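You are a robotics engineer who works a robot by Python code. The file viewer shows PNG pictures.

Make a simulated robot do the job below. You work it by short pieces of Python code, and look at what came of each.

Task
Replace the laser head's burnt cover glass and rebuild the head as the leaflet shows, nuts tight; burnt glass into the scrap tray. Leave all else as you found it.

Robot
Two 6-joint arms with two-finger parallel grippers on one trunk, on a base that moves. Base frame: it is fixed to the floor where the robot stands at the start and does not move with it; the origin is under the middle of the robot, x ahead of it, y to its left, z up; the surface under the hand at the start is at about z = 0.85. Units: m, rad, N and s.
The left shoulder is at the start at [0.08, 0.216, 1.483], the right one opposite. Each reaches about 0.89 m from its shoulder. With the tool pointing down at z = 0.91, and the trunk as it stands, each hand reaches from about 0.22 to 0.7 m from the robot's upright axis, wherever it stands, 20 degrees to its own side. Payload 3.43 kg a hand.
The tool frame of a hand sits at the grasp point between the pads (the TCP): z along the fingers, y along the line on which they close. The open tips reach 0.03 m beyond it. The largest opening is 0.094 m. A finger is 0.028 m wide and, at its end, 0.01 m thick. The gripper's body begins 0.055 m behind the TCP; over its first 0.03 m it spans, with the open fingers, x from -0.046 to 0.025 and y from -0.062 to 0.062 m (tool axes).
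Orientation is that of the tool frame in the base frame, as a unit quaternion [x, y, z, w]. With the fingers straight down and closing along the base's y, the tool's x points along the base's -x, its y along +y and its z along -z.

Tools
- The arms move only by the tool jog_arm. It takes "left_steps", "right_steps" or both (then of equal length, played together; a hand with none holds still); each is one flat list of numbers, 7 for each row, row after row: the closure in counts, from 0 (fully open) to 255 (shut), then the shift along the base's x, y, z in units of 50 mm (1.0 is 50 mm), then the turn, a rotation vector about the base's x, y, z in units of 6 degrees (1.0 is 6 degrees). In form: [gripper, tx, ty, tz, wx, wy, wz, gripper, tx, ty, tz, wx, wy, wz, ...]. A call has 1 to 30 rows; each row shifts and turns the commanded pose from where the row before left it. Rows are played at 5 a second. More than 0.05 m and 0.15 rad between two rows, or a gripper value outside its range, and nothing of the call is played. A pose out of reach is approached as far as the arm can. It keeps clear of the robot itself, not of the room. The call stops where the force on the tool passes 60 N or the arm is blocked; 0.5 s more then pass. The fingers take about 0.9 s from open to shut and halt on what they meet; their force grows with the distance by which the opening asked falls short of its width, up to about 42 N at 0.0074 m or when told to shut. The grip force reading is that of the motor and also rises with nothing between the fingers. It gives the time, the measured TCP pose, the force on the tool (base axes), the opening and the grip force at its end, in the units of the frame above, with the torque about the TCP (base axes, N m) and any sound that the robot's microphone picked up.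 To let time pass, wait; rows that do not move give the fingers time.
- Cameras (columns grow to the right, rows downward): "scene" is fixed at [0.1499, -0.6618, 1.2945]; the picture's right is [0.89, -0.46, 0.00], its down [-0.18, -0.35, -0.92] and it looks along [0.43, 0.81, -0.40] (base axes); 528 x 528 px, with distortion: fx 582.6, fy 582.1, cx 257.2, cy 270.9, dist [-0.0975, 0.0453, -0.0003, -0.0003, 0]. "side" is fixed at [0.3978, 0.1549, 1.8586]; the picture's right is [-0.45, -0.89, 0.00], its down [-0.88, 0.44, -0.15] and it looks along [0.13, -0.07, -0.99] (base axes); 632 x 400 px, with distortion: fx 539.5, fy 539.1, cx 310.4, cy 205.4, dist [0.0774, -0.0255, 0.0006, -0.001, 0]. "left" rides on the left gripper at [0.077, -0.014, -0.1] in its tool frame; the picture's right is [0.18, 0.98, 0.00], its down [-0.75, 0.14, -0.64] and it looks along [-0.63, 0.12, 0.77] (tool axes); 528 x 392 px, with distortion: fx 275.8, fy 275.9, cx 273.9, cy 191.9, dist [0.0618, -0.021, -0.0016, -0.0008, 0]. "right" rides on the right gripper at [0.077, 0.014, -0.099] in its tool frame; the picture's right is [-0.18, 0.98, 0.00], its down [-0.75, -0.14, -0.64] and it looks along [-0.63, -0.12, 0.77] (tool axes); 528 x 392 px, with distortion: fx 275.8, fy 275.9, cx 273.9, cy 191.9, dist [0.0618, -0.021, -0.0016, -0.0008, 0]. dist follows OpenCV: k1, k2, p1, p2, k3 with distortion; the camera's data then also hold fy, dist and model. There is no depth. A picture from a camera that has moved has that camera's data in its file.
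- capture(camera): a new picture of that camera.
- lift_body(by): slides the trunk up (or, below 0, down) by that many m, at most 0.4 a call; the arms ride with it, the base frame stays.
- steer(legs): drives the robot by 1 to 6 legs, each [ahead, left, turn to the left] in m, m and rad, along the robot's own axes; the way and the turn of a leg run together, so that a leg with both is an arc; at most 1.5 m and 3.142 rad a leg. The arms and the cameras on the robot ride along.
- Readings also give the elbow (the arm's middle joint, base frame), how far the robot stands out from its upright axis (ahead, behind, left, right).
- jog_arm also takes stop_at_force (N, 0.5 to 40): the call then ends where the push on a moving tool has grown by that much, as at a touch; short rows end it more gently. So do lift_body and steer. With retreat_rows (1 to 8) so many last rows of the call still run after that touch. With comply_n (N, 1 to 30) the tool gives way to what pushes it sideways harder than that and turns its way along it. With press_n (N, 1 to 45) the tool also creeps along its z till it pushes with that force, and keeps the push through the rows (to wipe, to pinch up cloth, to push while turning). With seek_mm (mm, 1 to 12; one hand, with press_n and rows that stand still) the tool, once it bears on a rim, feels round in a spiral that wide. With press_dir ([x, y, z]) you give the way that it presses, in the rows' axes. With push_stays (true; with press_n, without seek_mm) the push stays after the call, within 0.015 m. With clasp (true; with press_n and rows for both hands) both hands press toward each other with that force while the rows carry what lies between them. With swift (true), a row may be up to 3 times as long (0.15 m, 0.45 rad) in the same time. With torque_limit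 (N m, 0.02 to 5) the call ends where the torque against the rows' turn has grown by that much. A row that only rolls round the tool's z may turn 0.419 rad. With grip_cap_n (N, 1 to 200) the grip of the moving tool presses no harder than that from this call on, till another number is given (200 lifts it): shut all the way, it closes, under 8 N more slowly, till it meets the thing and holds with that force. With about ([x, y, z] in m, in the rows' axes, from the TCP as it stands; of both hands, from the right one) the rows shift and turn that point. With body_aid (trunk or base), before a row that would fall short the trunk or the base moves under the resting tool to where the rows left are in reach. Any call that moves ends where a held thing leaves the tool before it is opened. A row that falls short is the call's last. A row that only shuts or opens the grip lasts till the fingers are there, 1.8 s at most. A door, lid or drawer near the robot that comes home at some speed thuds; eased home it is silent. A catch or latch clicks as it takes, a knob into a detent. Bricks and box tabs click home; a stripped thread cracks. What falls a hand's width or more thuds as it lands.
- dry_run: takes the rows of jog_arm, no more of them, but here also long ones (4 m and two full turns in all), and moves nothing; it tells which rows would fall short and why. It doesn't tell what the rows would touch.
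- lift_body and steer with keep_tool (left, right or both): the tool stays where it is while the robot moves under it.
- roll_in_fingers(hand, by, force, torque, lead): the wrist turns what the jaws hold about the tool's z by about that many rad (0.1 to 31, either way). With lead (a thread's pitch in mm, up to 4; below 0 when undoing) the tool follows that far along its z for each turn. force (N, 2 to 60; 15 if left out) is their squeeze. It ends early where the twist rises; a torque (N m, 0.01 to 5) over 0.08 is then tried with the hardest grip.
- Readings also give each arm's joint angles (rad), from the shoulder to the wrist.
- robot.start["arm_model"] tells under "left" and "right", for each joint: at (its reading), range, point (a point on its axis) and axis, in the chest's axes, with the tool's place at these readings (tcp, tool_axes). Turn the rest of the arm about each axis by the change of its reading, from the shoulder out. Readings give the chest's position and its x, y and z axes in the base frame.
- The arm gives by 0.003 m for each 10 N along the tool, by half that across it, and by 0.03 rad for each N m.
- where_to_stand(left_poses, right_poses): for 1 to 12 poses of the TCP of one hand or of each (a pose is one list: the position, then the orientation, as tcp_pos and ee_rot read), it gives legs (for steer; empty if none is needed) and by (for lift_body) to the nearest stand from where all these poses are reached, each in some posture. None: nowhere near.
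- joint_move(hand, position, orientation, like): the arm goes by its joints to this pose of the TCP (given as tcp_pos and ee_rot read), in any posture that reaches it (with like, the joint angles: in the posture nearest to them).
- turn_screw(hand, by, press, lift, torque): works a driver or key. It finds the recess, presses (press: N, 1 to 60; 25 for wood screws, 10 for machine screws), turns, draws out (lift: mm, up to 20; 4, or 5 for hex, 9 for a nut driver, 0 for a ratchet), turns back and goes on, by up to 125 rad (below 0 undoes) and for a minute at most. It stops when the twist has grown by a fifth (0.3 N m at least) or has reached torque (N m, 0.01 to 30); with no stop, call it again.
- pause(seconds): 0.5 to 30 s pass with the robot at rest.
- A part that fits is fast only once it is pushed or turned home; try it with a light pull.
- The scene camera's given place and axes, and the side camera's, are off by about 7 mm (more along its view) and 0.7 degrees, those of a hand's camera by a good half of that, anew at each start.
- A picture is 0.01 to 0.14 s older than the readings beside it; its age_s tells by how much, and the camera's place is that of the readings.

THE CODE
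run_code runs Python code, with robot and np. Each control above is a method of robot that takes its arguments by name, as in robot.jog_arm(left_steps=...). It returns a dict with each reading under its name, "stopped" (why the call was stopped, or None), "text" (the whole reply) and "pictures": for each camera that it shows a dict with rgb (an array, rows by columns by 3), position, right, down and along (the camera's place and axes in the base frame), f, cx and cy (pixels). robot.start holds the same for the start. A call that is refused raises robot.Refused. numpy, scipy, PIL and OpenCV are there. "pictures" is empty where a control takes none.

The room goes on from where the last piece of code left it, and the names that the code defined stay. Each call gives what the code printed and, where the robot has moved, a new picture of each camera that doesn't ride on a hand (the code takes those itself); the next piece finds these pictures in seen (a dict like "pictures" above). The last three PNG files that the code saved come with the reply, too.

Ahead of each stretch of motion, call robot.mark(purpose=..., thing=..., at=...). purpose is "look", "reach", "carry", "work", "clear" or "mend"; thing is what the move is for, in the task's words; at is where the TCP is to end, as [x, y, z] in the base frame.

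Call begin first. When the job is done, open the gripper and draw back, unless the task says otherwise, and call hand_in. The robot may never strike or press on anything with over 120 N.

Request:
begin()

```text
The code runs in /workdir/runs/start0.
time_s: 0.0
left_tcp_pos: [0.4798, 0.375, 0.9998]
left_ee_rot: [0.0, 1.0, -0.001, 0.0]
left_contact_force: [-0.7, 0.8, 0.8]
left_wrist_torque: [0.02, 0.04, 0.02]
left_width: 0.094
left_grip_force: 0.1
left_joint angles: [0.38, 0.227, 0.0, 1.67, 0.0, -1.897, -0.38]
left_elbow: [0.1907, 0.2566, 1.1371]
right_tcp_pos: [0.6286, -0.1089, 1.115]
right_ee_rot: [0.0, 1.0, 0.0, 0.0]
right_contact_force: [0.0, -0.5, 0.2]
right_wrist_torque: [0.0, -0.02, -0.02]
right_width: 0.0938
right_grip_force: 0.0
right_joint angles: [-0.194, 0.672, 0.0, 1.328, 0.0, -2.0, 0.192]
right_elbow: [0.3318, -0.1667, 1.2226]
trunk travel left (down, up): [-0.814, 0.026]
robot x, y, heading: [-0.0015, 0.0012, -0.003]
stands out: [0.675, 0.332, 0.437, 0.304]
chest position: [0.0001, 0.0001, 1.4827]
chest axes: [[1.0, 0.0, -0.0003], [0.0, 1.0, -0.0001], [0.0003, 0.0001, 1.0]]
at 0 s; pictures: scene, side
```

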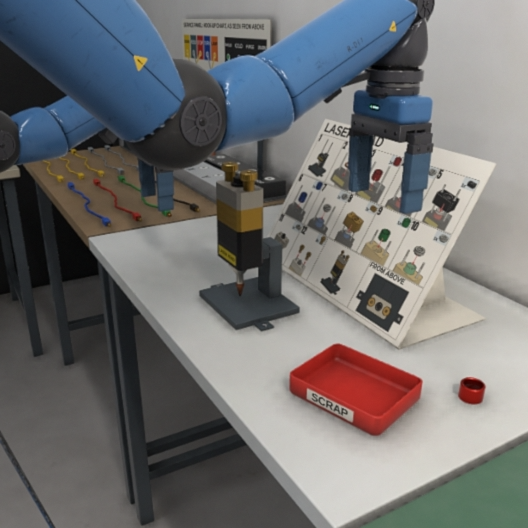

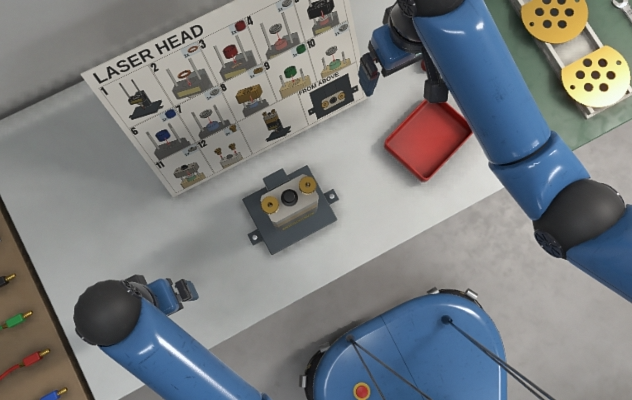

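```python
from PIL import Image
import cv2, json
print(robot.start.keys())
print(robot.start['arm_model'])
def save(p,name,crop=None,s=1):
    im=Image.fromarray(p['rgb'] if isinstance(p,dict) else p)
    if crop: im=im.crop(crop)
    if s!=1: im=im.resize((int(im.width*s),int(im.height*s)),Image.LANCZOS)
    im.save(name)
P={}
for c in ['scene','side','left','right']:
    r=robot.capture(camera=c); P[c]=r['pictures'][c]
    print(c,{k:v for k,v in P[c].items() if k!='rgb'})
save(P['left'],'l.png',s=2);save(P['right'],'r.png',s=2)
save(P['side'],'s.png',crop=(70,0,390,210),s=4)
```

```text
dict_keys(['stopped', 'text', 'time_s', 'left_tcp_pos', 'left_ee_rot', 'left_contact_force', 'left_wrist_torque', 'left_width', 'left_grip_force', 'left_joint angles', 'left_elbow', 'right_tcp_pos', 'right_ee_rot', 'right_contact_force', 'right_wrist_torque', 'right_width', 'right_grip_force', 'right_joint angles', 'right_elbow', 'trunk travel left (down, up)', 'robot x, y, heading', 'stands out', 'chest position', 'chest axes', 'pictures', 'arm_model'])
{'left': {'at': [0.37996, 0.22742, 0.0, 1.67011, 0.0, -1.89752, -0.37996], 'range': [[-1.8675, 1.8675], [-1.15192, 2.16421], [0.0, 0.0], [0.03491, 2.56563], [-2.86234, 2.86234], [-2.00713, 2.00713], [-3.00197, 3.00197]], 'point': [[0.0796, 0.2155, 0.1021], [0.0796, 0.2155, 0.0002], [0.1024, 0.2246, -0.1057], [0.1891, 0.2592, -0.3445], [0.2895, 0.2993, -0.3469], [0.4794, 0.3752, -0.2775], [0.4794, 0.3752, -0.3475]], 'axis': [[-0.0003, -0.0001, 1.0], [0.3708, -0.9287, 0.0], [0.0, 0.0, 0.0], [0.3708, -0.9287, 0.0], [-0.8795, -0.3512, -0.3213], [0.3709, -0.9287, 0.0], [-0.0003, -0.0001, 1.0]], 'slides': [False, False, False, False, False, False, False], 'tcp': [0.4795, 0.3752, -0.4825], 'tool_axes': [[-1.0, 0.0, -0.0003], [0.0, 1.0, 0.0001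], [0.0003, 0.0001, -1.0]]}, 'right': {'at': [-0.19286, 0.6716, 0.0, 1.32854, -0.00017, -1.99997, 0.19268], 'range': [[-1.8675, 1.8675], [-1.15192, 2.16421], [0.0, 0.0], [0.03491, 2.56563], [-2.86234, 2.86234], [-2.00713, 2.00713], [-3.00197, 3.00197]], 'point': [[0.0796, -0.2157, 0.1021], [0.0796, -0.2157, 0.0002], [0.146, -0.2027, -0.0849], [0.3294, -0.1669, -0.2604], [0.4352, -0.1463, -0.2518], [0.6279, -0.1086, -0.1618], [0.628, -0.1086, -0.2318]], 'axis': [[0.0003, 0.0001, -1.0], [0.1917, -0.9815, 0.0], [0.0, 0.0, 0.0], [0.1917, -0.9815, 0.0], [0.8923, 0.1743, 0.4164], [0.1916, -0.9815, 0.0002], [0.0004, -0.0001, -1.0]], 'slides': [False, False, False, False, False, False, False], 'tcp': [0.628, -0.1087, -0.3668], 'tool_axes': [[-1.0, -0.0002, -0.0004], [-0.0002, 1.0, -0.0001], [0.0004, -0.0001, -1.0]]}}
scene {'position': array([ 0.1499, -0.6618,  1.2945]), 'right': array([ 0.8856, -0.4644,  0.    ]), 'down': array([-0.1846, -0.352 , -0.9176]), 'along': array([ 0.4261,  0.8127, -0.3974]), 'f': 582.6, 'cx': 257.2, 'cy': 270.9, 'fy': 582.1, 'dist': array([-0.0975,  0.0453, -0.0003, -0.0003,  0.    ]), 'model': 'radial', 'age_s': 0.113}
side {'position': array([0.3978, 0.1549, 1.8586]), 'right': array([-0.4483, -0.8939,  0.    ]), 'down': array([-0.8839,  0.4433, -0.1492]), 'along': array([ 0.1333, -0.0669, -0.9888]), 'f': 539.5, 'cx': 310.4, 'cy': 205.4, 'fy': 539.1, 'dist': array([ 0.0774, -0.0255,  0.0006, -0.001 ,  0.    ]), 'model': 'radial', 'age_s': 0.116}
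left {'position': array([0.4042, 0.361 , 1.0996]), 'right': array([-0.1847,  0.9828,  0.    ]), 'down': array([0.7538, 0.1415, 0.6417]), 'along': array([ 0.6307,  0.1186, -0.767 ]), 'f': 275.8, 'cx': 273.9, 'cy': 191.9, 'fy': 275.9, 'dist': array([ 0.0618, -0.021 , -0.0016, -0.0008,  0.    ]), 'model': 'radial', 'age_s': 0.098}
right {'position': array([ 0.5516, -0.0944,  1.2147]), 'right': array([ 1.827e-01,  9.831e-01, -9.000e-04]), 'down': array([ 0.7543, -0.1396,  0.6415]), 'along': array([ 0.6305, -0.1179, -0.7672]), 'f': 275.8, 'cx': 273.9, 'cy': 191.9, 'fy': 275.9, 'dist': array([ 0.0618, -0.021 , -0.0016, -0.0008,  0.    ]), 'model': 'radial', 'age_s': 0.089}
at 0 s; pictures: l.png, r.png, s.png
```

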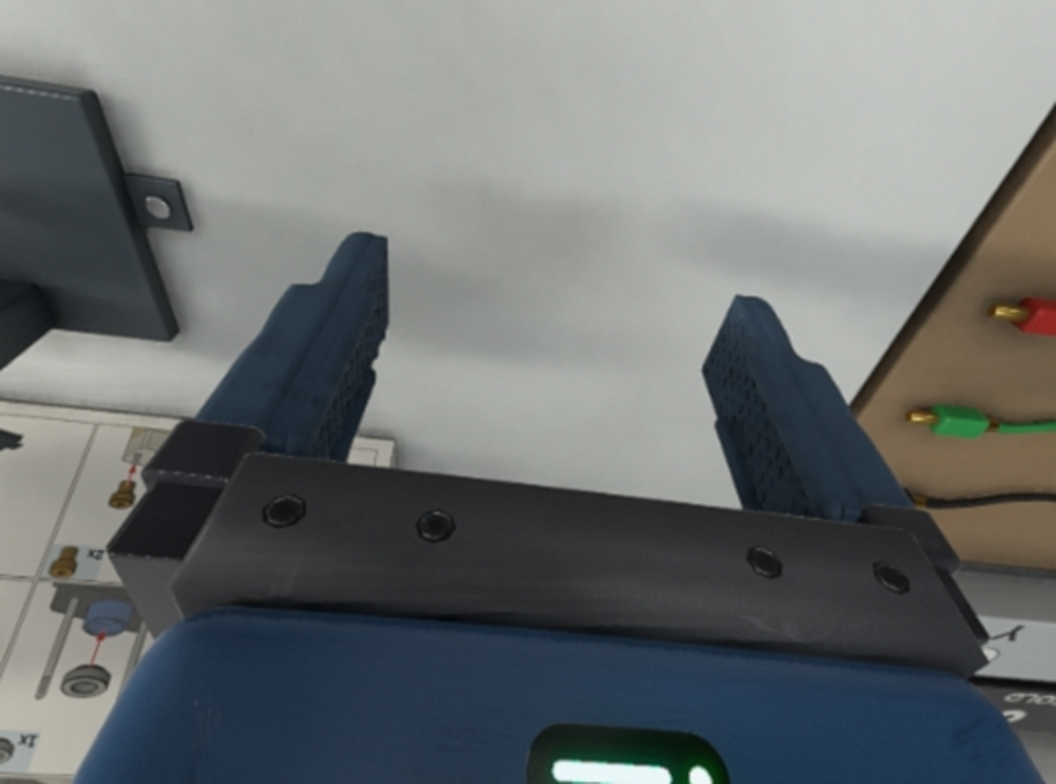

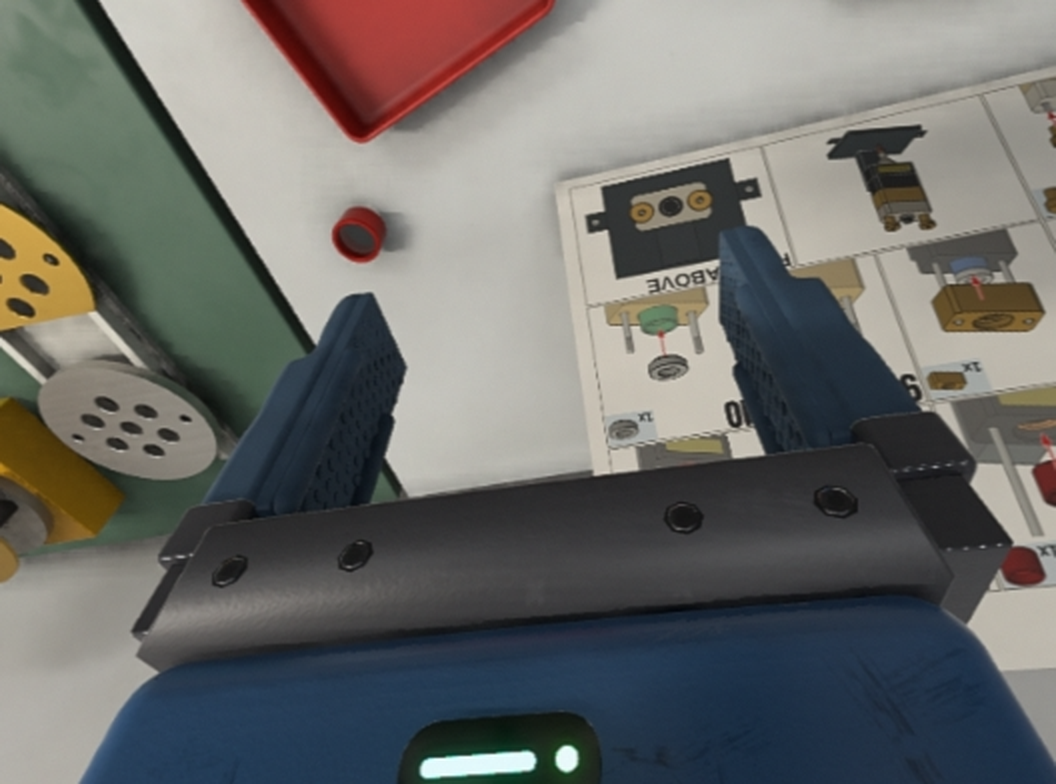

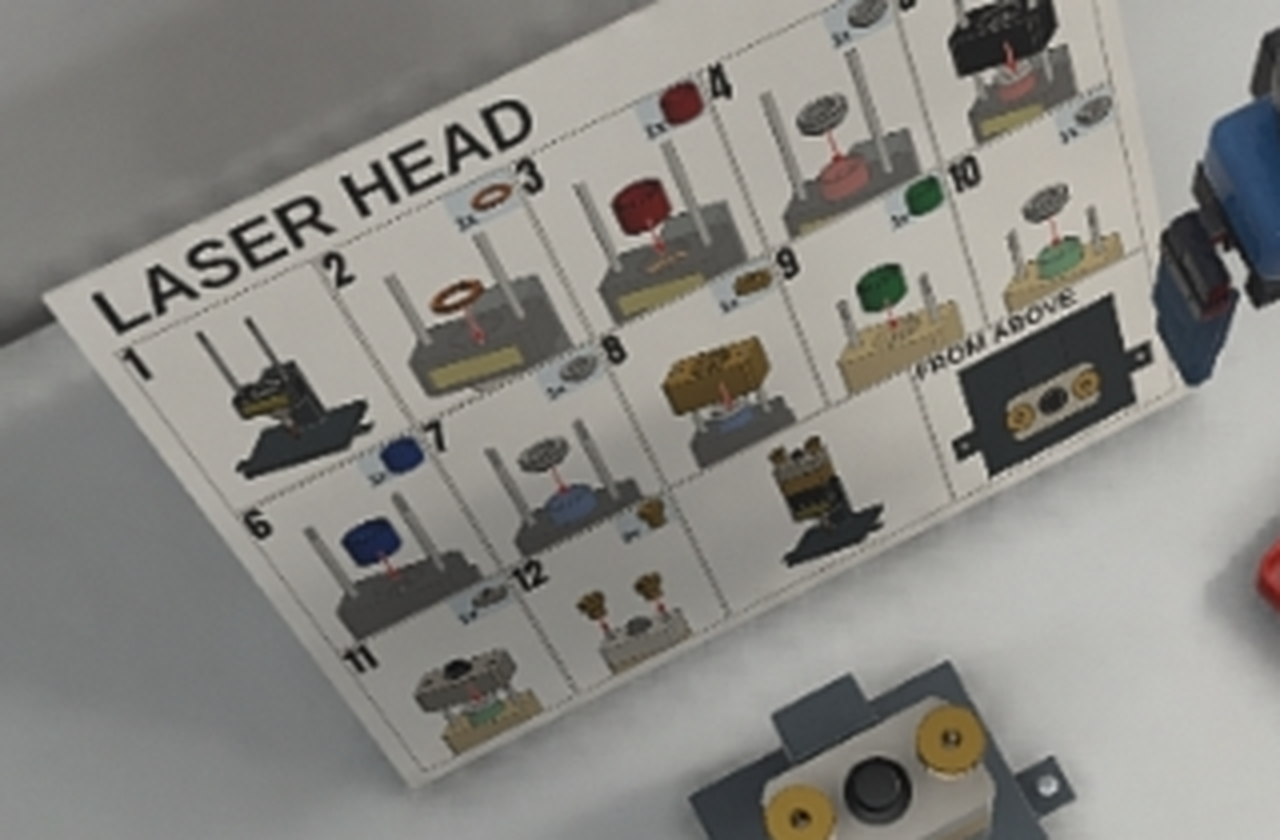

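```python
def cap(c,n=1):
    ps=[robot.capture(camera=c)['pictures'][c] for i in range(n)]
    p=dict(ps[-1]); p['rgb']=np.mean([q['rgb'].astype(float) for q in ps],0).round().astype(np.uint8)
    return p
for c in ['scene','side','left','right']: P[c]=cap(c,6)
P0=dict(P)
save(P['scene'],'a.png',crop=(260,110,510,350),s=5)
save(P['scene'],'b.png',crop=(180,140,320,340),s=6)
save(P['side'],'c.png',crop=(230,150,350,270),s=8)
```

```text
at 0 s; pictures: a.png, b.png, c.png
```

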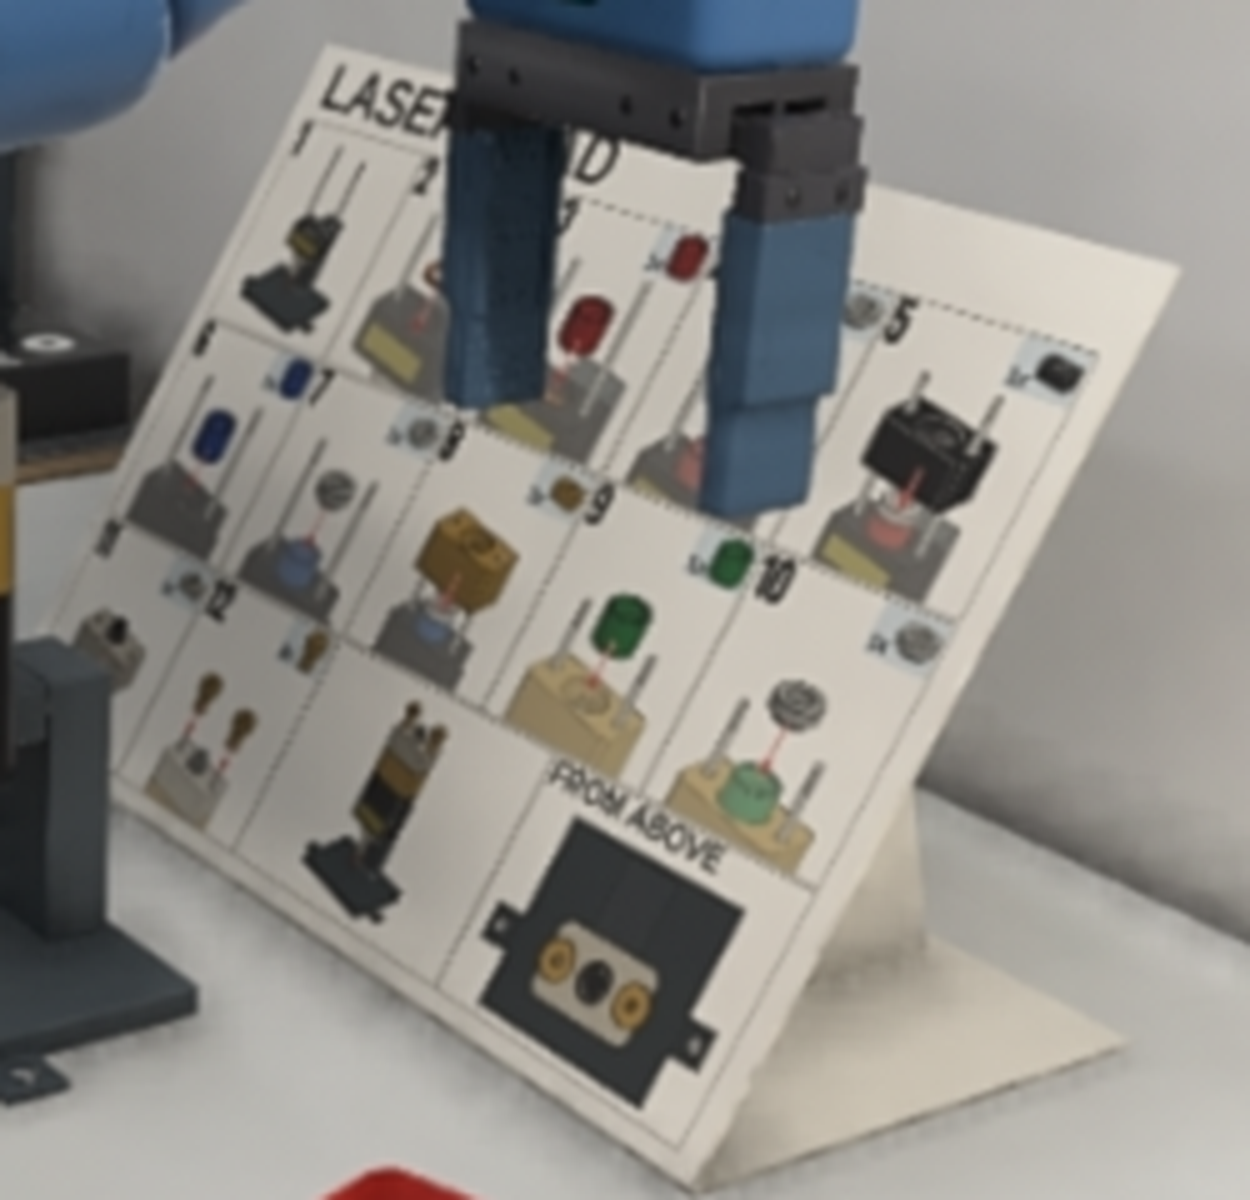

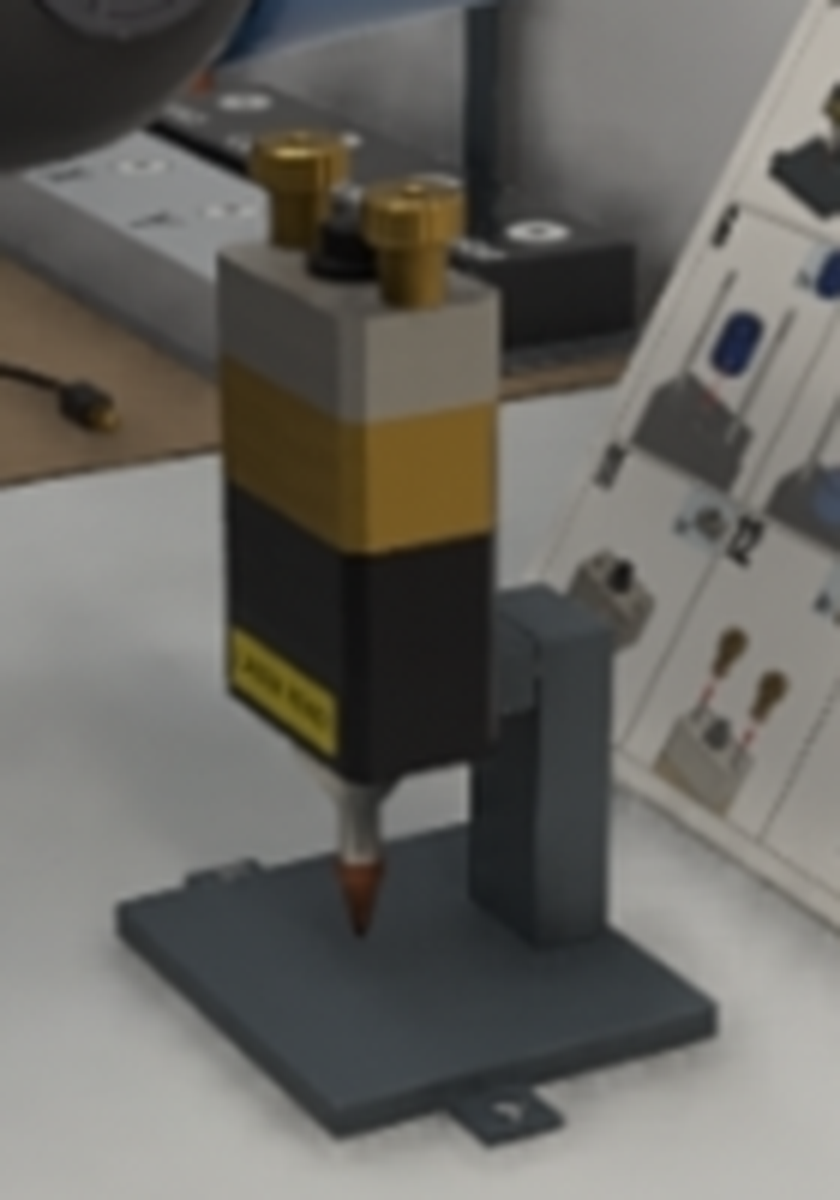

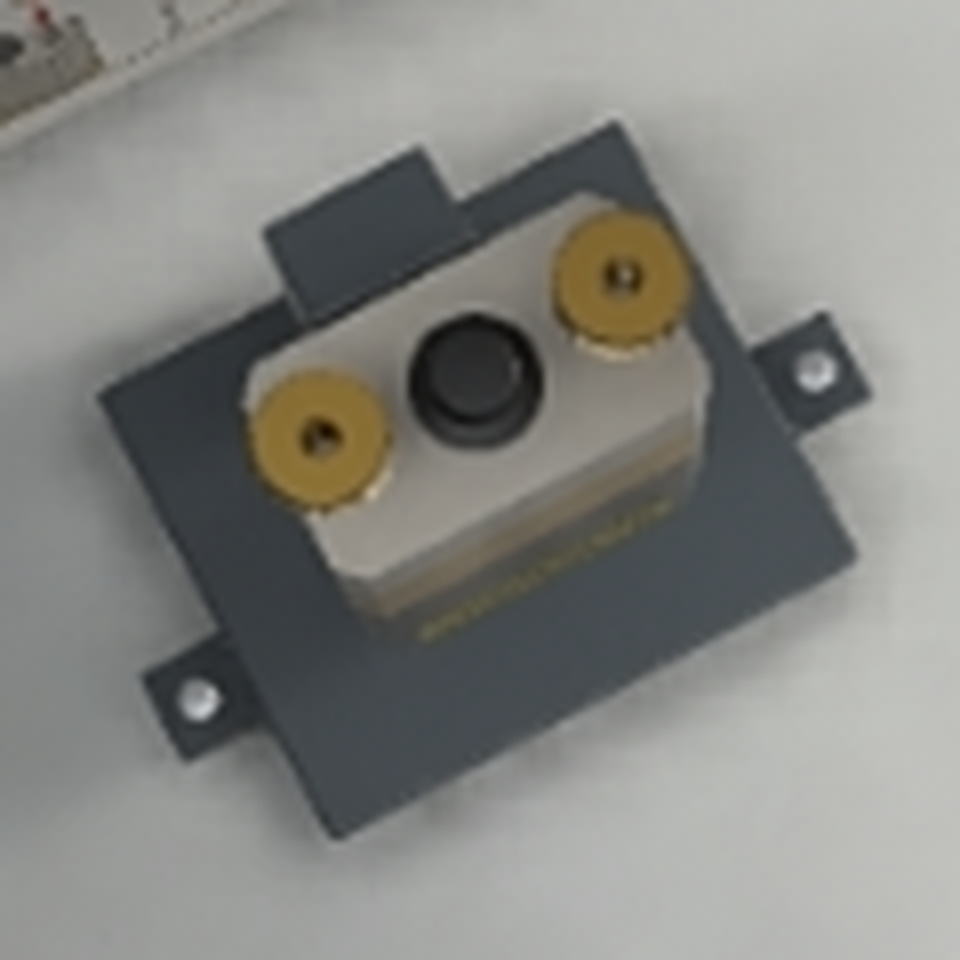

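```python
from scipy.spatial.transform import Rotation as Rot
def Kmat(p): return np.array([[p['f'],0,p['cx']],[0,p['fy'],p['cy']],[0,0,1.]])
def Rc(p):
    R=np.array([p['right'],p['down'],p['along']],float)
    u,s,v=np.linalg.svd(R); return u@v
def ray(p,uv):
    x=cv2.undistortPoints(np.array([[uv]],float),Kmat(p),np.array(p['dist'],float))[0,0]
    d=Rc(p).T@np.array([x[0],x[1],1]); return np.array(p['position'],float),d/np.linalg.norm(d)
def onz(p,uv,z):
    o,d=ray(p,uv); return o+d*(z-o[2])/d[2]
def proj(p,X):
    X=np.atleast_2d(np.array(X,float)); c=(X-p['position'])@Rc(p).T
    return cv2.projectPoints(c,np.zeros(3),np.zeros(3),Kmat(p),np.array(p['dist'],float))[0][:,0]
def tri(*obs):
    A=np.zeros((3,3));b=np.zeros(3);rs=[]
    for p,uv in obs:
        o,d=ray(p,uv);M=np.eye(3)-np.outer(d,d);A+=M;b+=M@o;rs.append((o,M))
    X=np.linalg.solve(A,b); return X,[np.linalg.norm(M@(X-o)) for o,M in rs]
np.set_printoptions(precision=4,suppress=True,linewidth=160)
def px(uv,crop,s): return (crop[0]+uv[0]/s-0.5,crop[1]+uv[1]/s-0.5)
sc=lambda uv:px(uv,(180,140),6); sd=lambda uv:px(uv,(230,150),8)
pts={'nutL':((300,145),(320,437)),'nutR':((413,190),(622,276)),'boltR':((508,1108),(816,371)),'plate near R':((338,1108),(858,552)),'plate near L':((118,908),(336,840)),'plate far R':((716,1005),(617,121)),'post far R':((612,625),(421,147))}
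for k,(a,b) in pts.items(): print(k,tri((P['scene'],sc(a)),(P['side'],sd(b))))
print('spare',tri((P['scene'],(472,384)),(P['right'],(178,119))))
for uv in [(385,146),(425,182),(473,131),(428,98)]: print('tray',onz(P['side'],uv,0.875))
for uv in [(81,73),(173,197),(368,100)]: print('leaf',onz(P['side'],uv,0.85))
for uv in [(90,238),(330,527),(527,443),(527,310),(400,347),(485,318)]: print('table',onz(P['scene'],uv,0.85))
print(tri((P['scene'],(325.5,119)),(P['side'],(81,73))))
save(P['right']['rgb'][::-1,::-1],'a.png',crop=(0,40,270,370),s=4)
save(P['right'],'b.png',crop=(150,90,210,150),s=12)
save(P['scene'],'c.png',crop=(442,360,502,420),s=12)
```

```text
nutL (array([0.5296, 0.1549, 1.0878]), [np.float64(0.00032427122663834107), np.float64(0.0003242712266382968)])
nutR (array([0.5314, 0.093 , 1.0889]), [np.float64(0.00040695901258856233), np.float64(0.0004069590125882513)])
boltR (array([0.5316, 0.0433, 0.8564]), [np.float64(0.00027844939574127667), np.float64(0.00027844939574126046)])
plate near R (array([0.4882, 0.0547, 0.8619]), [np.float64(9.164750064744148e-05), np.float64(9.16475006474342e-05)])
plate near L (array([0.4833, 0.1922, 0.8621]), [np.float64(0.0008136804355276843), np.float64(0.0008136804355277442)])
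plate far R (array([0.6049, 0.059 , 0.8622]), [np.float64(0.00016455201177375422), np.float64(0.00016455201177399976)])
post far R (array([0.5986, 0.1081, 0.9575]), [np.float64(0.00022543606994064965), np.float64(0.00022543606994053142)])
spare (array([ 0.6838, -0.2455,  0.8713]), [np.float64(0.004504826981151275), np.float64(0.004504826981151225)])
tray [ 0.5684 -0.0869  0.875 ]
tray [ 0.4745 -0.1209  0.875 ]
tray [ 0.52   -0.2465  0.875 ]
tray [ 0.6144 -0.2025  0.875 ]
leaf [0.9633 0.3661 0.85  ]
leaf [0.6642 0.3109 0.85  ]
leaf [ 0.6688 -0.1062  0.85  ]
table [0.3823 0.5835 0.85  ]
table [ 0.4005 -0.3347  0.85  ]
table [ 0.6701 -0.3433  0.85  ]
table [ 0.9532 -0.1125  0.85  ]
table [ 0.6821 -0.103   0.85  ]
table [ 0.8667 -0.0984  0.85  ]
(array([0.8133, 0.3107, 1.1161]), [np.float64(0.0007752801713005908), np.float64(0.0007752801713005546)])
at 0 s; pictures: a.png, b.png, c.png
```

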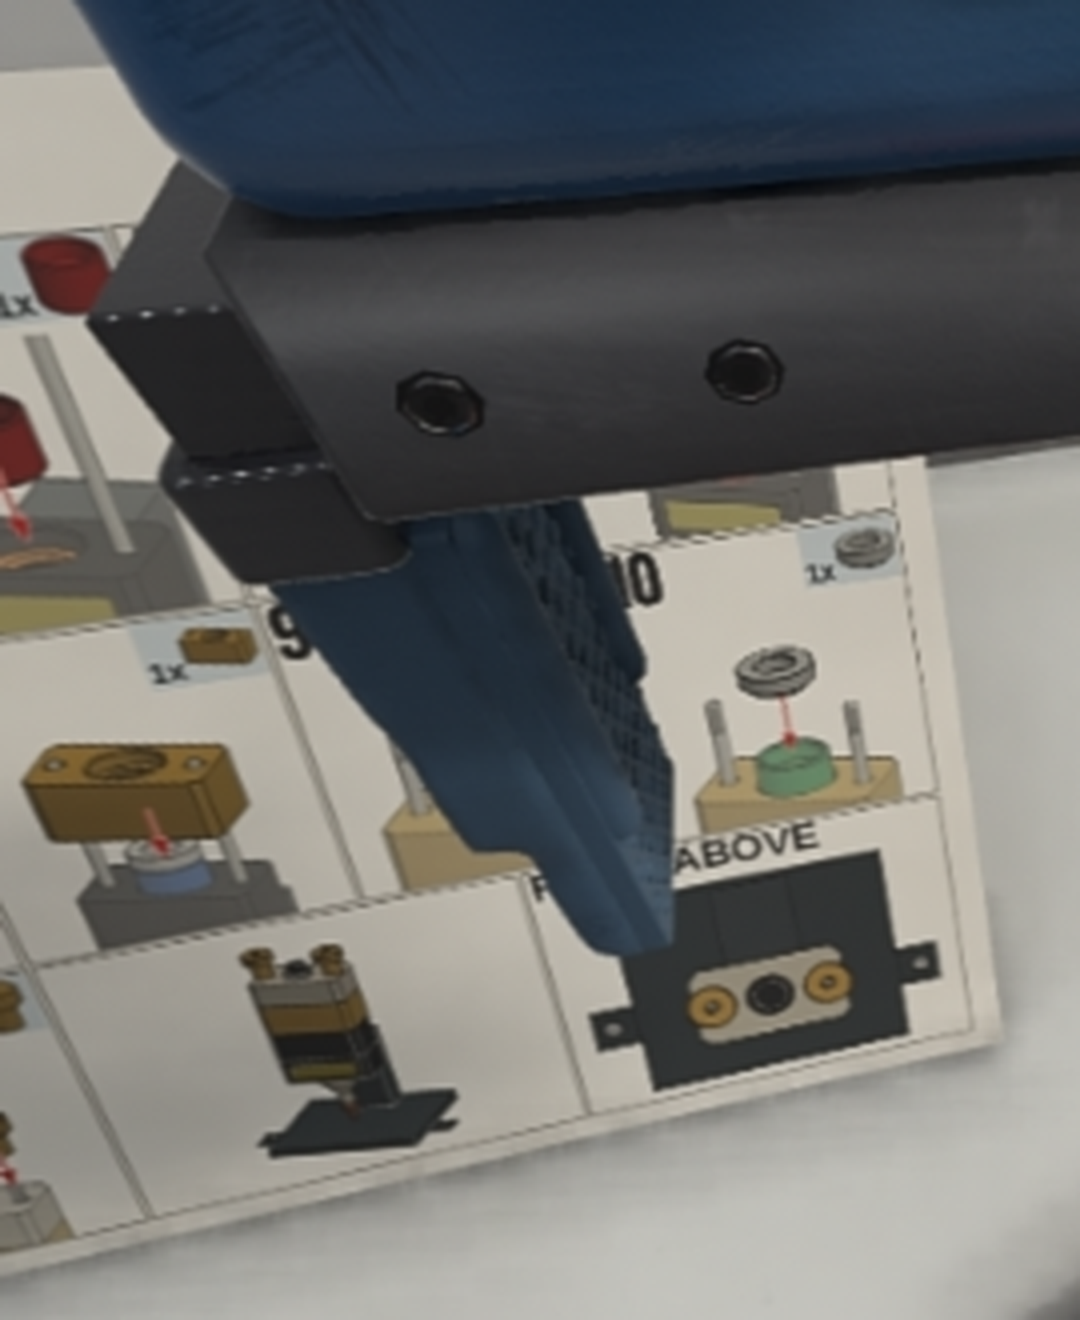

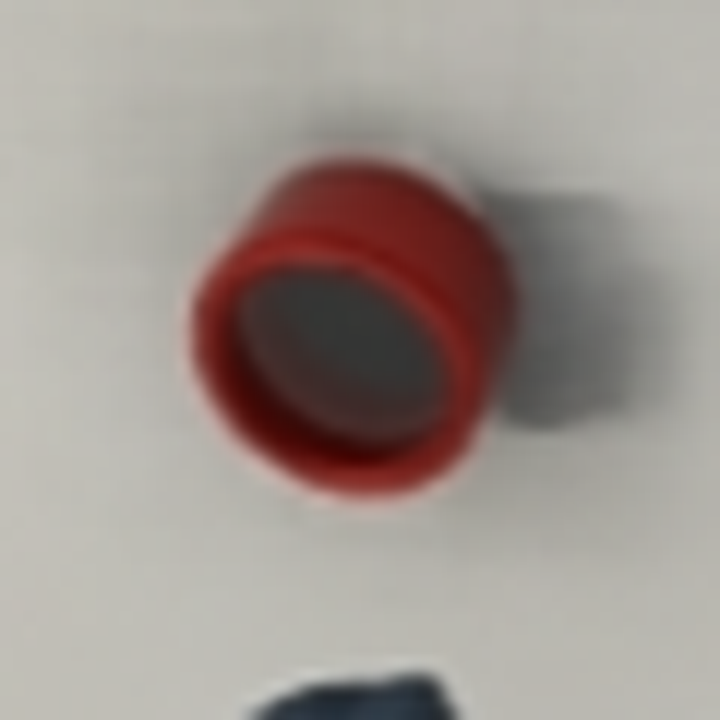

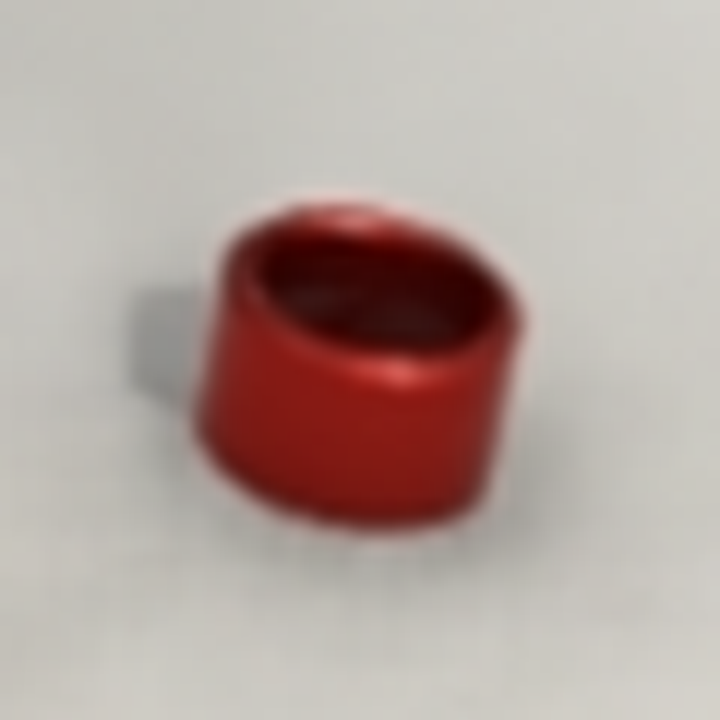

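```python
X,e=tri((P['scene'],sc((365,316))),(P['side'],sd((708,372)))); print('cap corner',X,e)
X2,e=tri((P['scene'],sc((498,291))),(P['side'],sd((615,200)))); print('cap far corner',X2,e)
X3,e=tri((P['scene'],sc((220,255))),(P['side'],sd((372,578)))); print('cap near L corner',X3,e)
def zat(p,uv,xy):
    o,d=ray(p,uv); t=np.dot(np.array(xy)-o[:2],d[:2])/np.dot(d[:2],d[:2]); return o+t*d
for v in [316,422,553,783]: print(zat(P['scene'],sc((366,v)),X[:2]))
for uv in [(708,372),(700,402),(372,578),(338,570),(243,397),(254,366),(580,190),(612,200),(250,437),(392,437),(552,277),(692,277)]: print(uv,onz(P['side'],sd(uv),X[2]))
# rectify leaflet
A=np.array([0.8133,0.3107,1.1161]);B=np.array([0.6642,0.3109,0.85]);C=np.array([0.675,-0.105,0.85])
W,H=1400,1000
u,v=np.meshgrid(np.linspace(-0.02,1.02,W),np.linspace(0,1.02,H))
G=A+u[...,None]*(C-B)+v[...,None]*(B-A)
def rect(p):
    m=proj(p,G.reshape(-1,3)).reshape(H,W,2).astype(np.float32)
    return cv2.remap(p['rgb'],m[...,0],m[...,1],cv2.INTER_LANCZOS4)
save(rect(P['side']),'a.png'); save(rect(P['left']),'b.png')
```

```text
cap corner [0.5131 0.0843 1.0613] [np.float64(0.00011673154360648427), np.float64(0.00011673154360621217)]
cap far corner [0.5502 0.0852 1.0626] [np.float64(0.00031921830136290297), np.float64(0.000319218301362974)]
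cap near L corner [0.5066 0.1576 1.0604] [np.float64(0.00027403023177501257), np.float64(0.00027403023177509193)]
[0.5134 0.0842 1.0613]
[0.5131 0.0843 1.0342]
[0.5128 0.0845 0.9998]
[0.5121 0.0848 0.9368]
(708, 372) [0.5129 0.0844 1.0613]
(700, 402) [0.5085 0.0883 1.0613]
(372, 578) [0.5062 0.1577 1.0613]
(338, 570) [0.5104 0.1627 1.0613]
(243, 397) [0.5477 0.1643 1.0613]
(254, 366) [0.5521 0.1599 1.0613]
(580, 190) [0.5548 0.0903 1.0613]
(612, 200) [0.5504 0.0858 1.0613]
(250, 437) [0.5403 0.1664 1.0613]
(392, 437) [0.5284 0.1427 1.0613]
(552, 277) [0.5423 0.1024 1.0613]
(692, 277) [0.5305 0.0789 1.0613]
at 0 s; pictures: a.png, b.png
```

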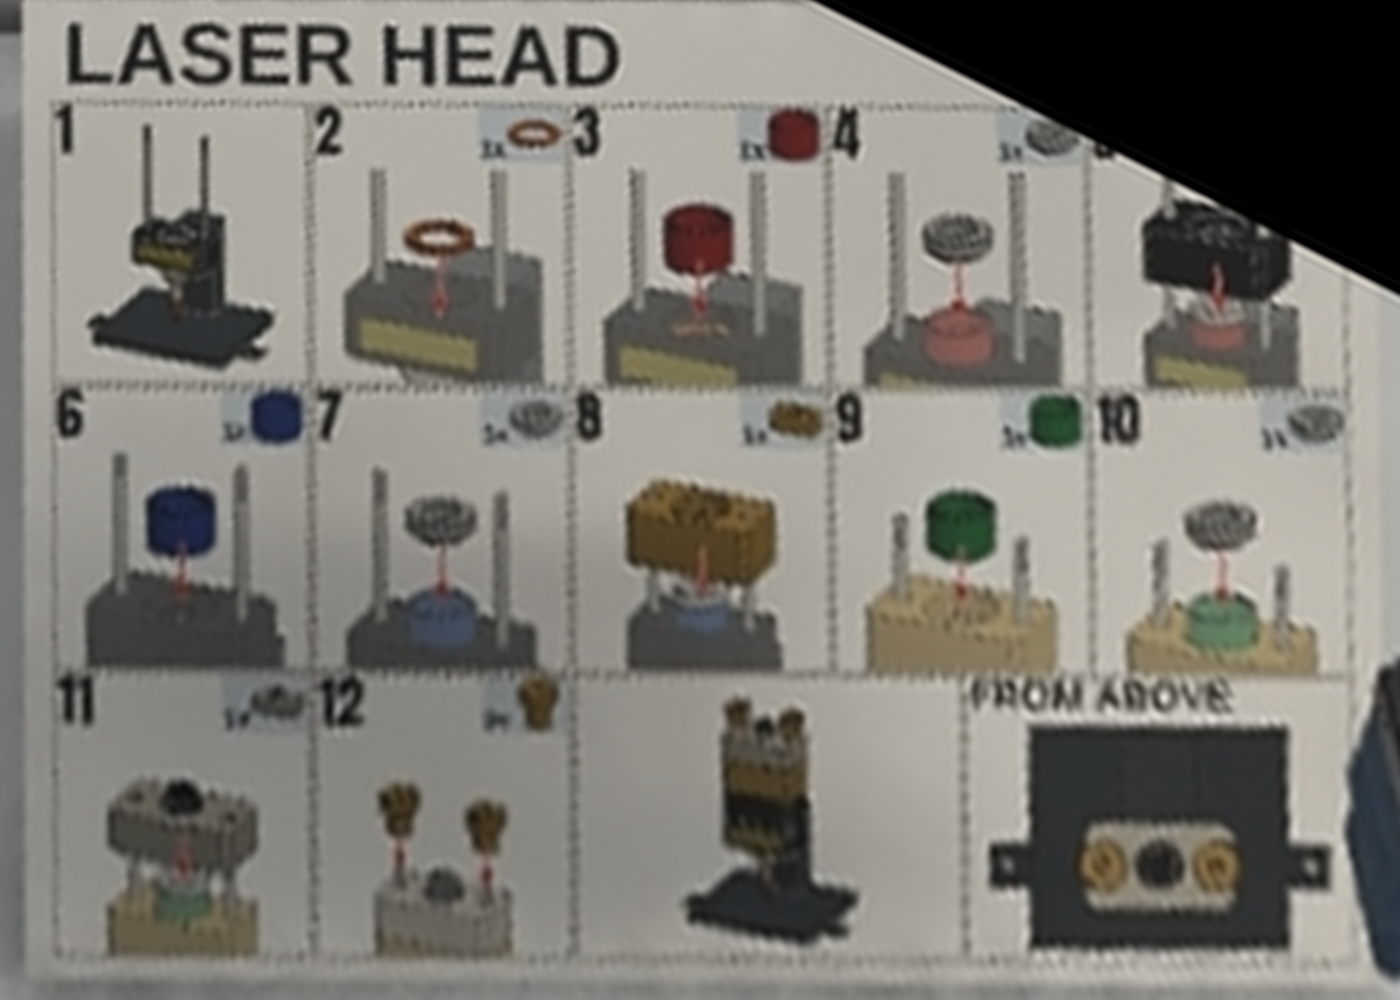

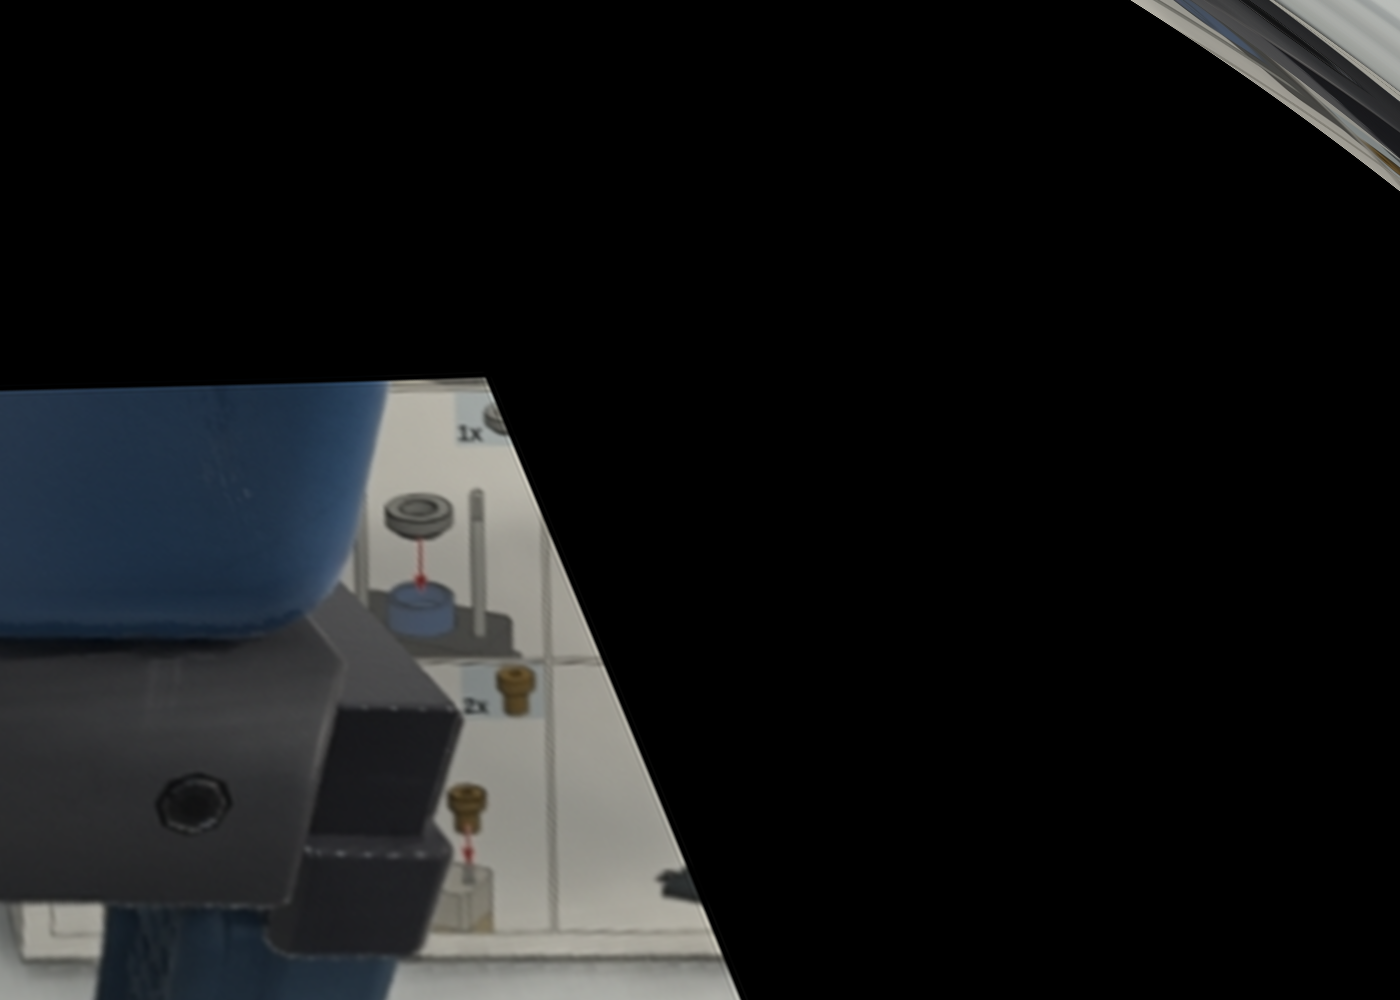

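```python
save(P['side'],'a.png',crop=(340,0,470,120),s=8)
save(P['side'],'b.png',crop=(70,250,220,360),s=7)
save(P['scene'],'c.png',crop=(330,30,460,220),s=6)
def Ryaw(deg): return Rot.from_euler('z',deg,degrees=True)*Rot.from_quat([0,1,0,0])
p0=np.array(robot.start['right_tcp_pos'])
def dry(pts,yaw=90):
    rows=[];p=p0;first=True
    for q in pts:
        q=np.array(q);rows+=[0,*((q-p)/0.05),0,0,yaw/6 if first else 0];p=q;first=False
    print(robot.dry_run(right_steps=[float(x) for x in rows])['text'])
dry([(0.531,0.093,1.135),(0.531,0.093,1.10),(0.53,0.124,1.135),(0.53,0.124,1.0),(0.53,0.155,1.1),(0.53,0.155,1.14)])
dry([(0.55,0.0,1.1),(0.6,0.0,0.88),(0.52,0.0,0.88),(0.44,0.0,0.88),(0.44,0.1,0.88),(0.44,0.17,0.88),(0.63,-0.06,0.88),(0.68,-0.245,0.885)])
```

```text
right hand would fall short: row 1, 3 (row 1: joint 5 at its end (1 is at the shoulder); short by 0.205 m and 1.431 rad; another posture of the arm reaches the last pose; with body_aid the robot looks for a place from which the rows are in reach)
right hand would fall short: row 1, 2, 7, 8 (row 1: joint 5 at its end (1 is at the shoulder); short by 0.107 m and 1.222 rad; the last pose is in reach with the trunk moved by -0.2 m; with body_aid the robot looks for a place from which the rows are in reach)
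at 0 s; pictures: scene, side, a.png, b.png, c.png
```

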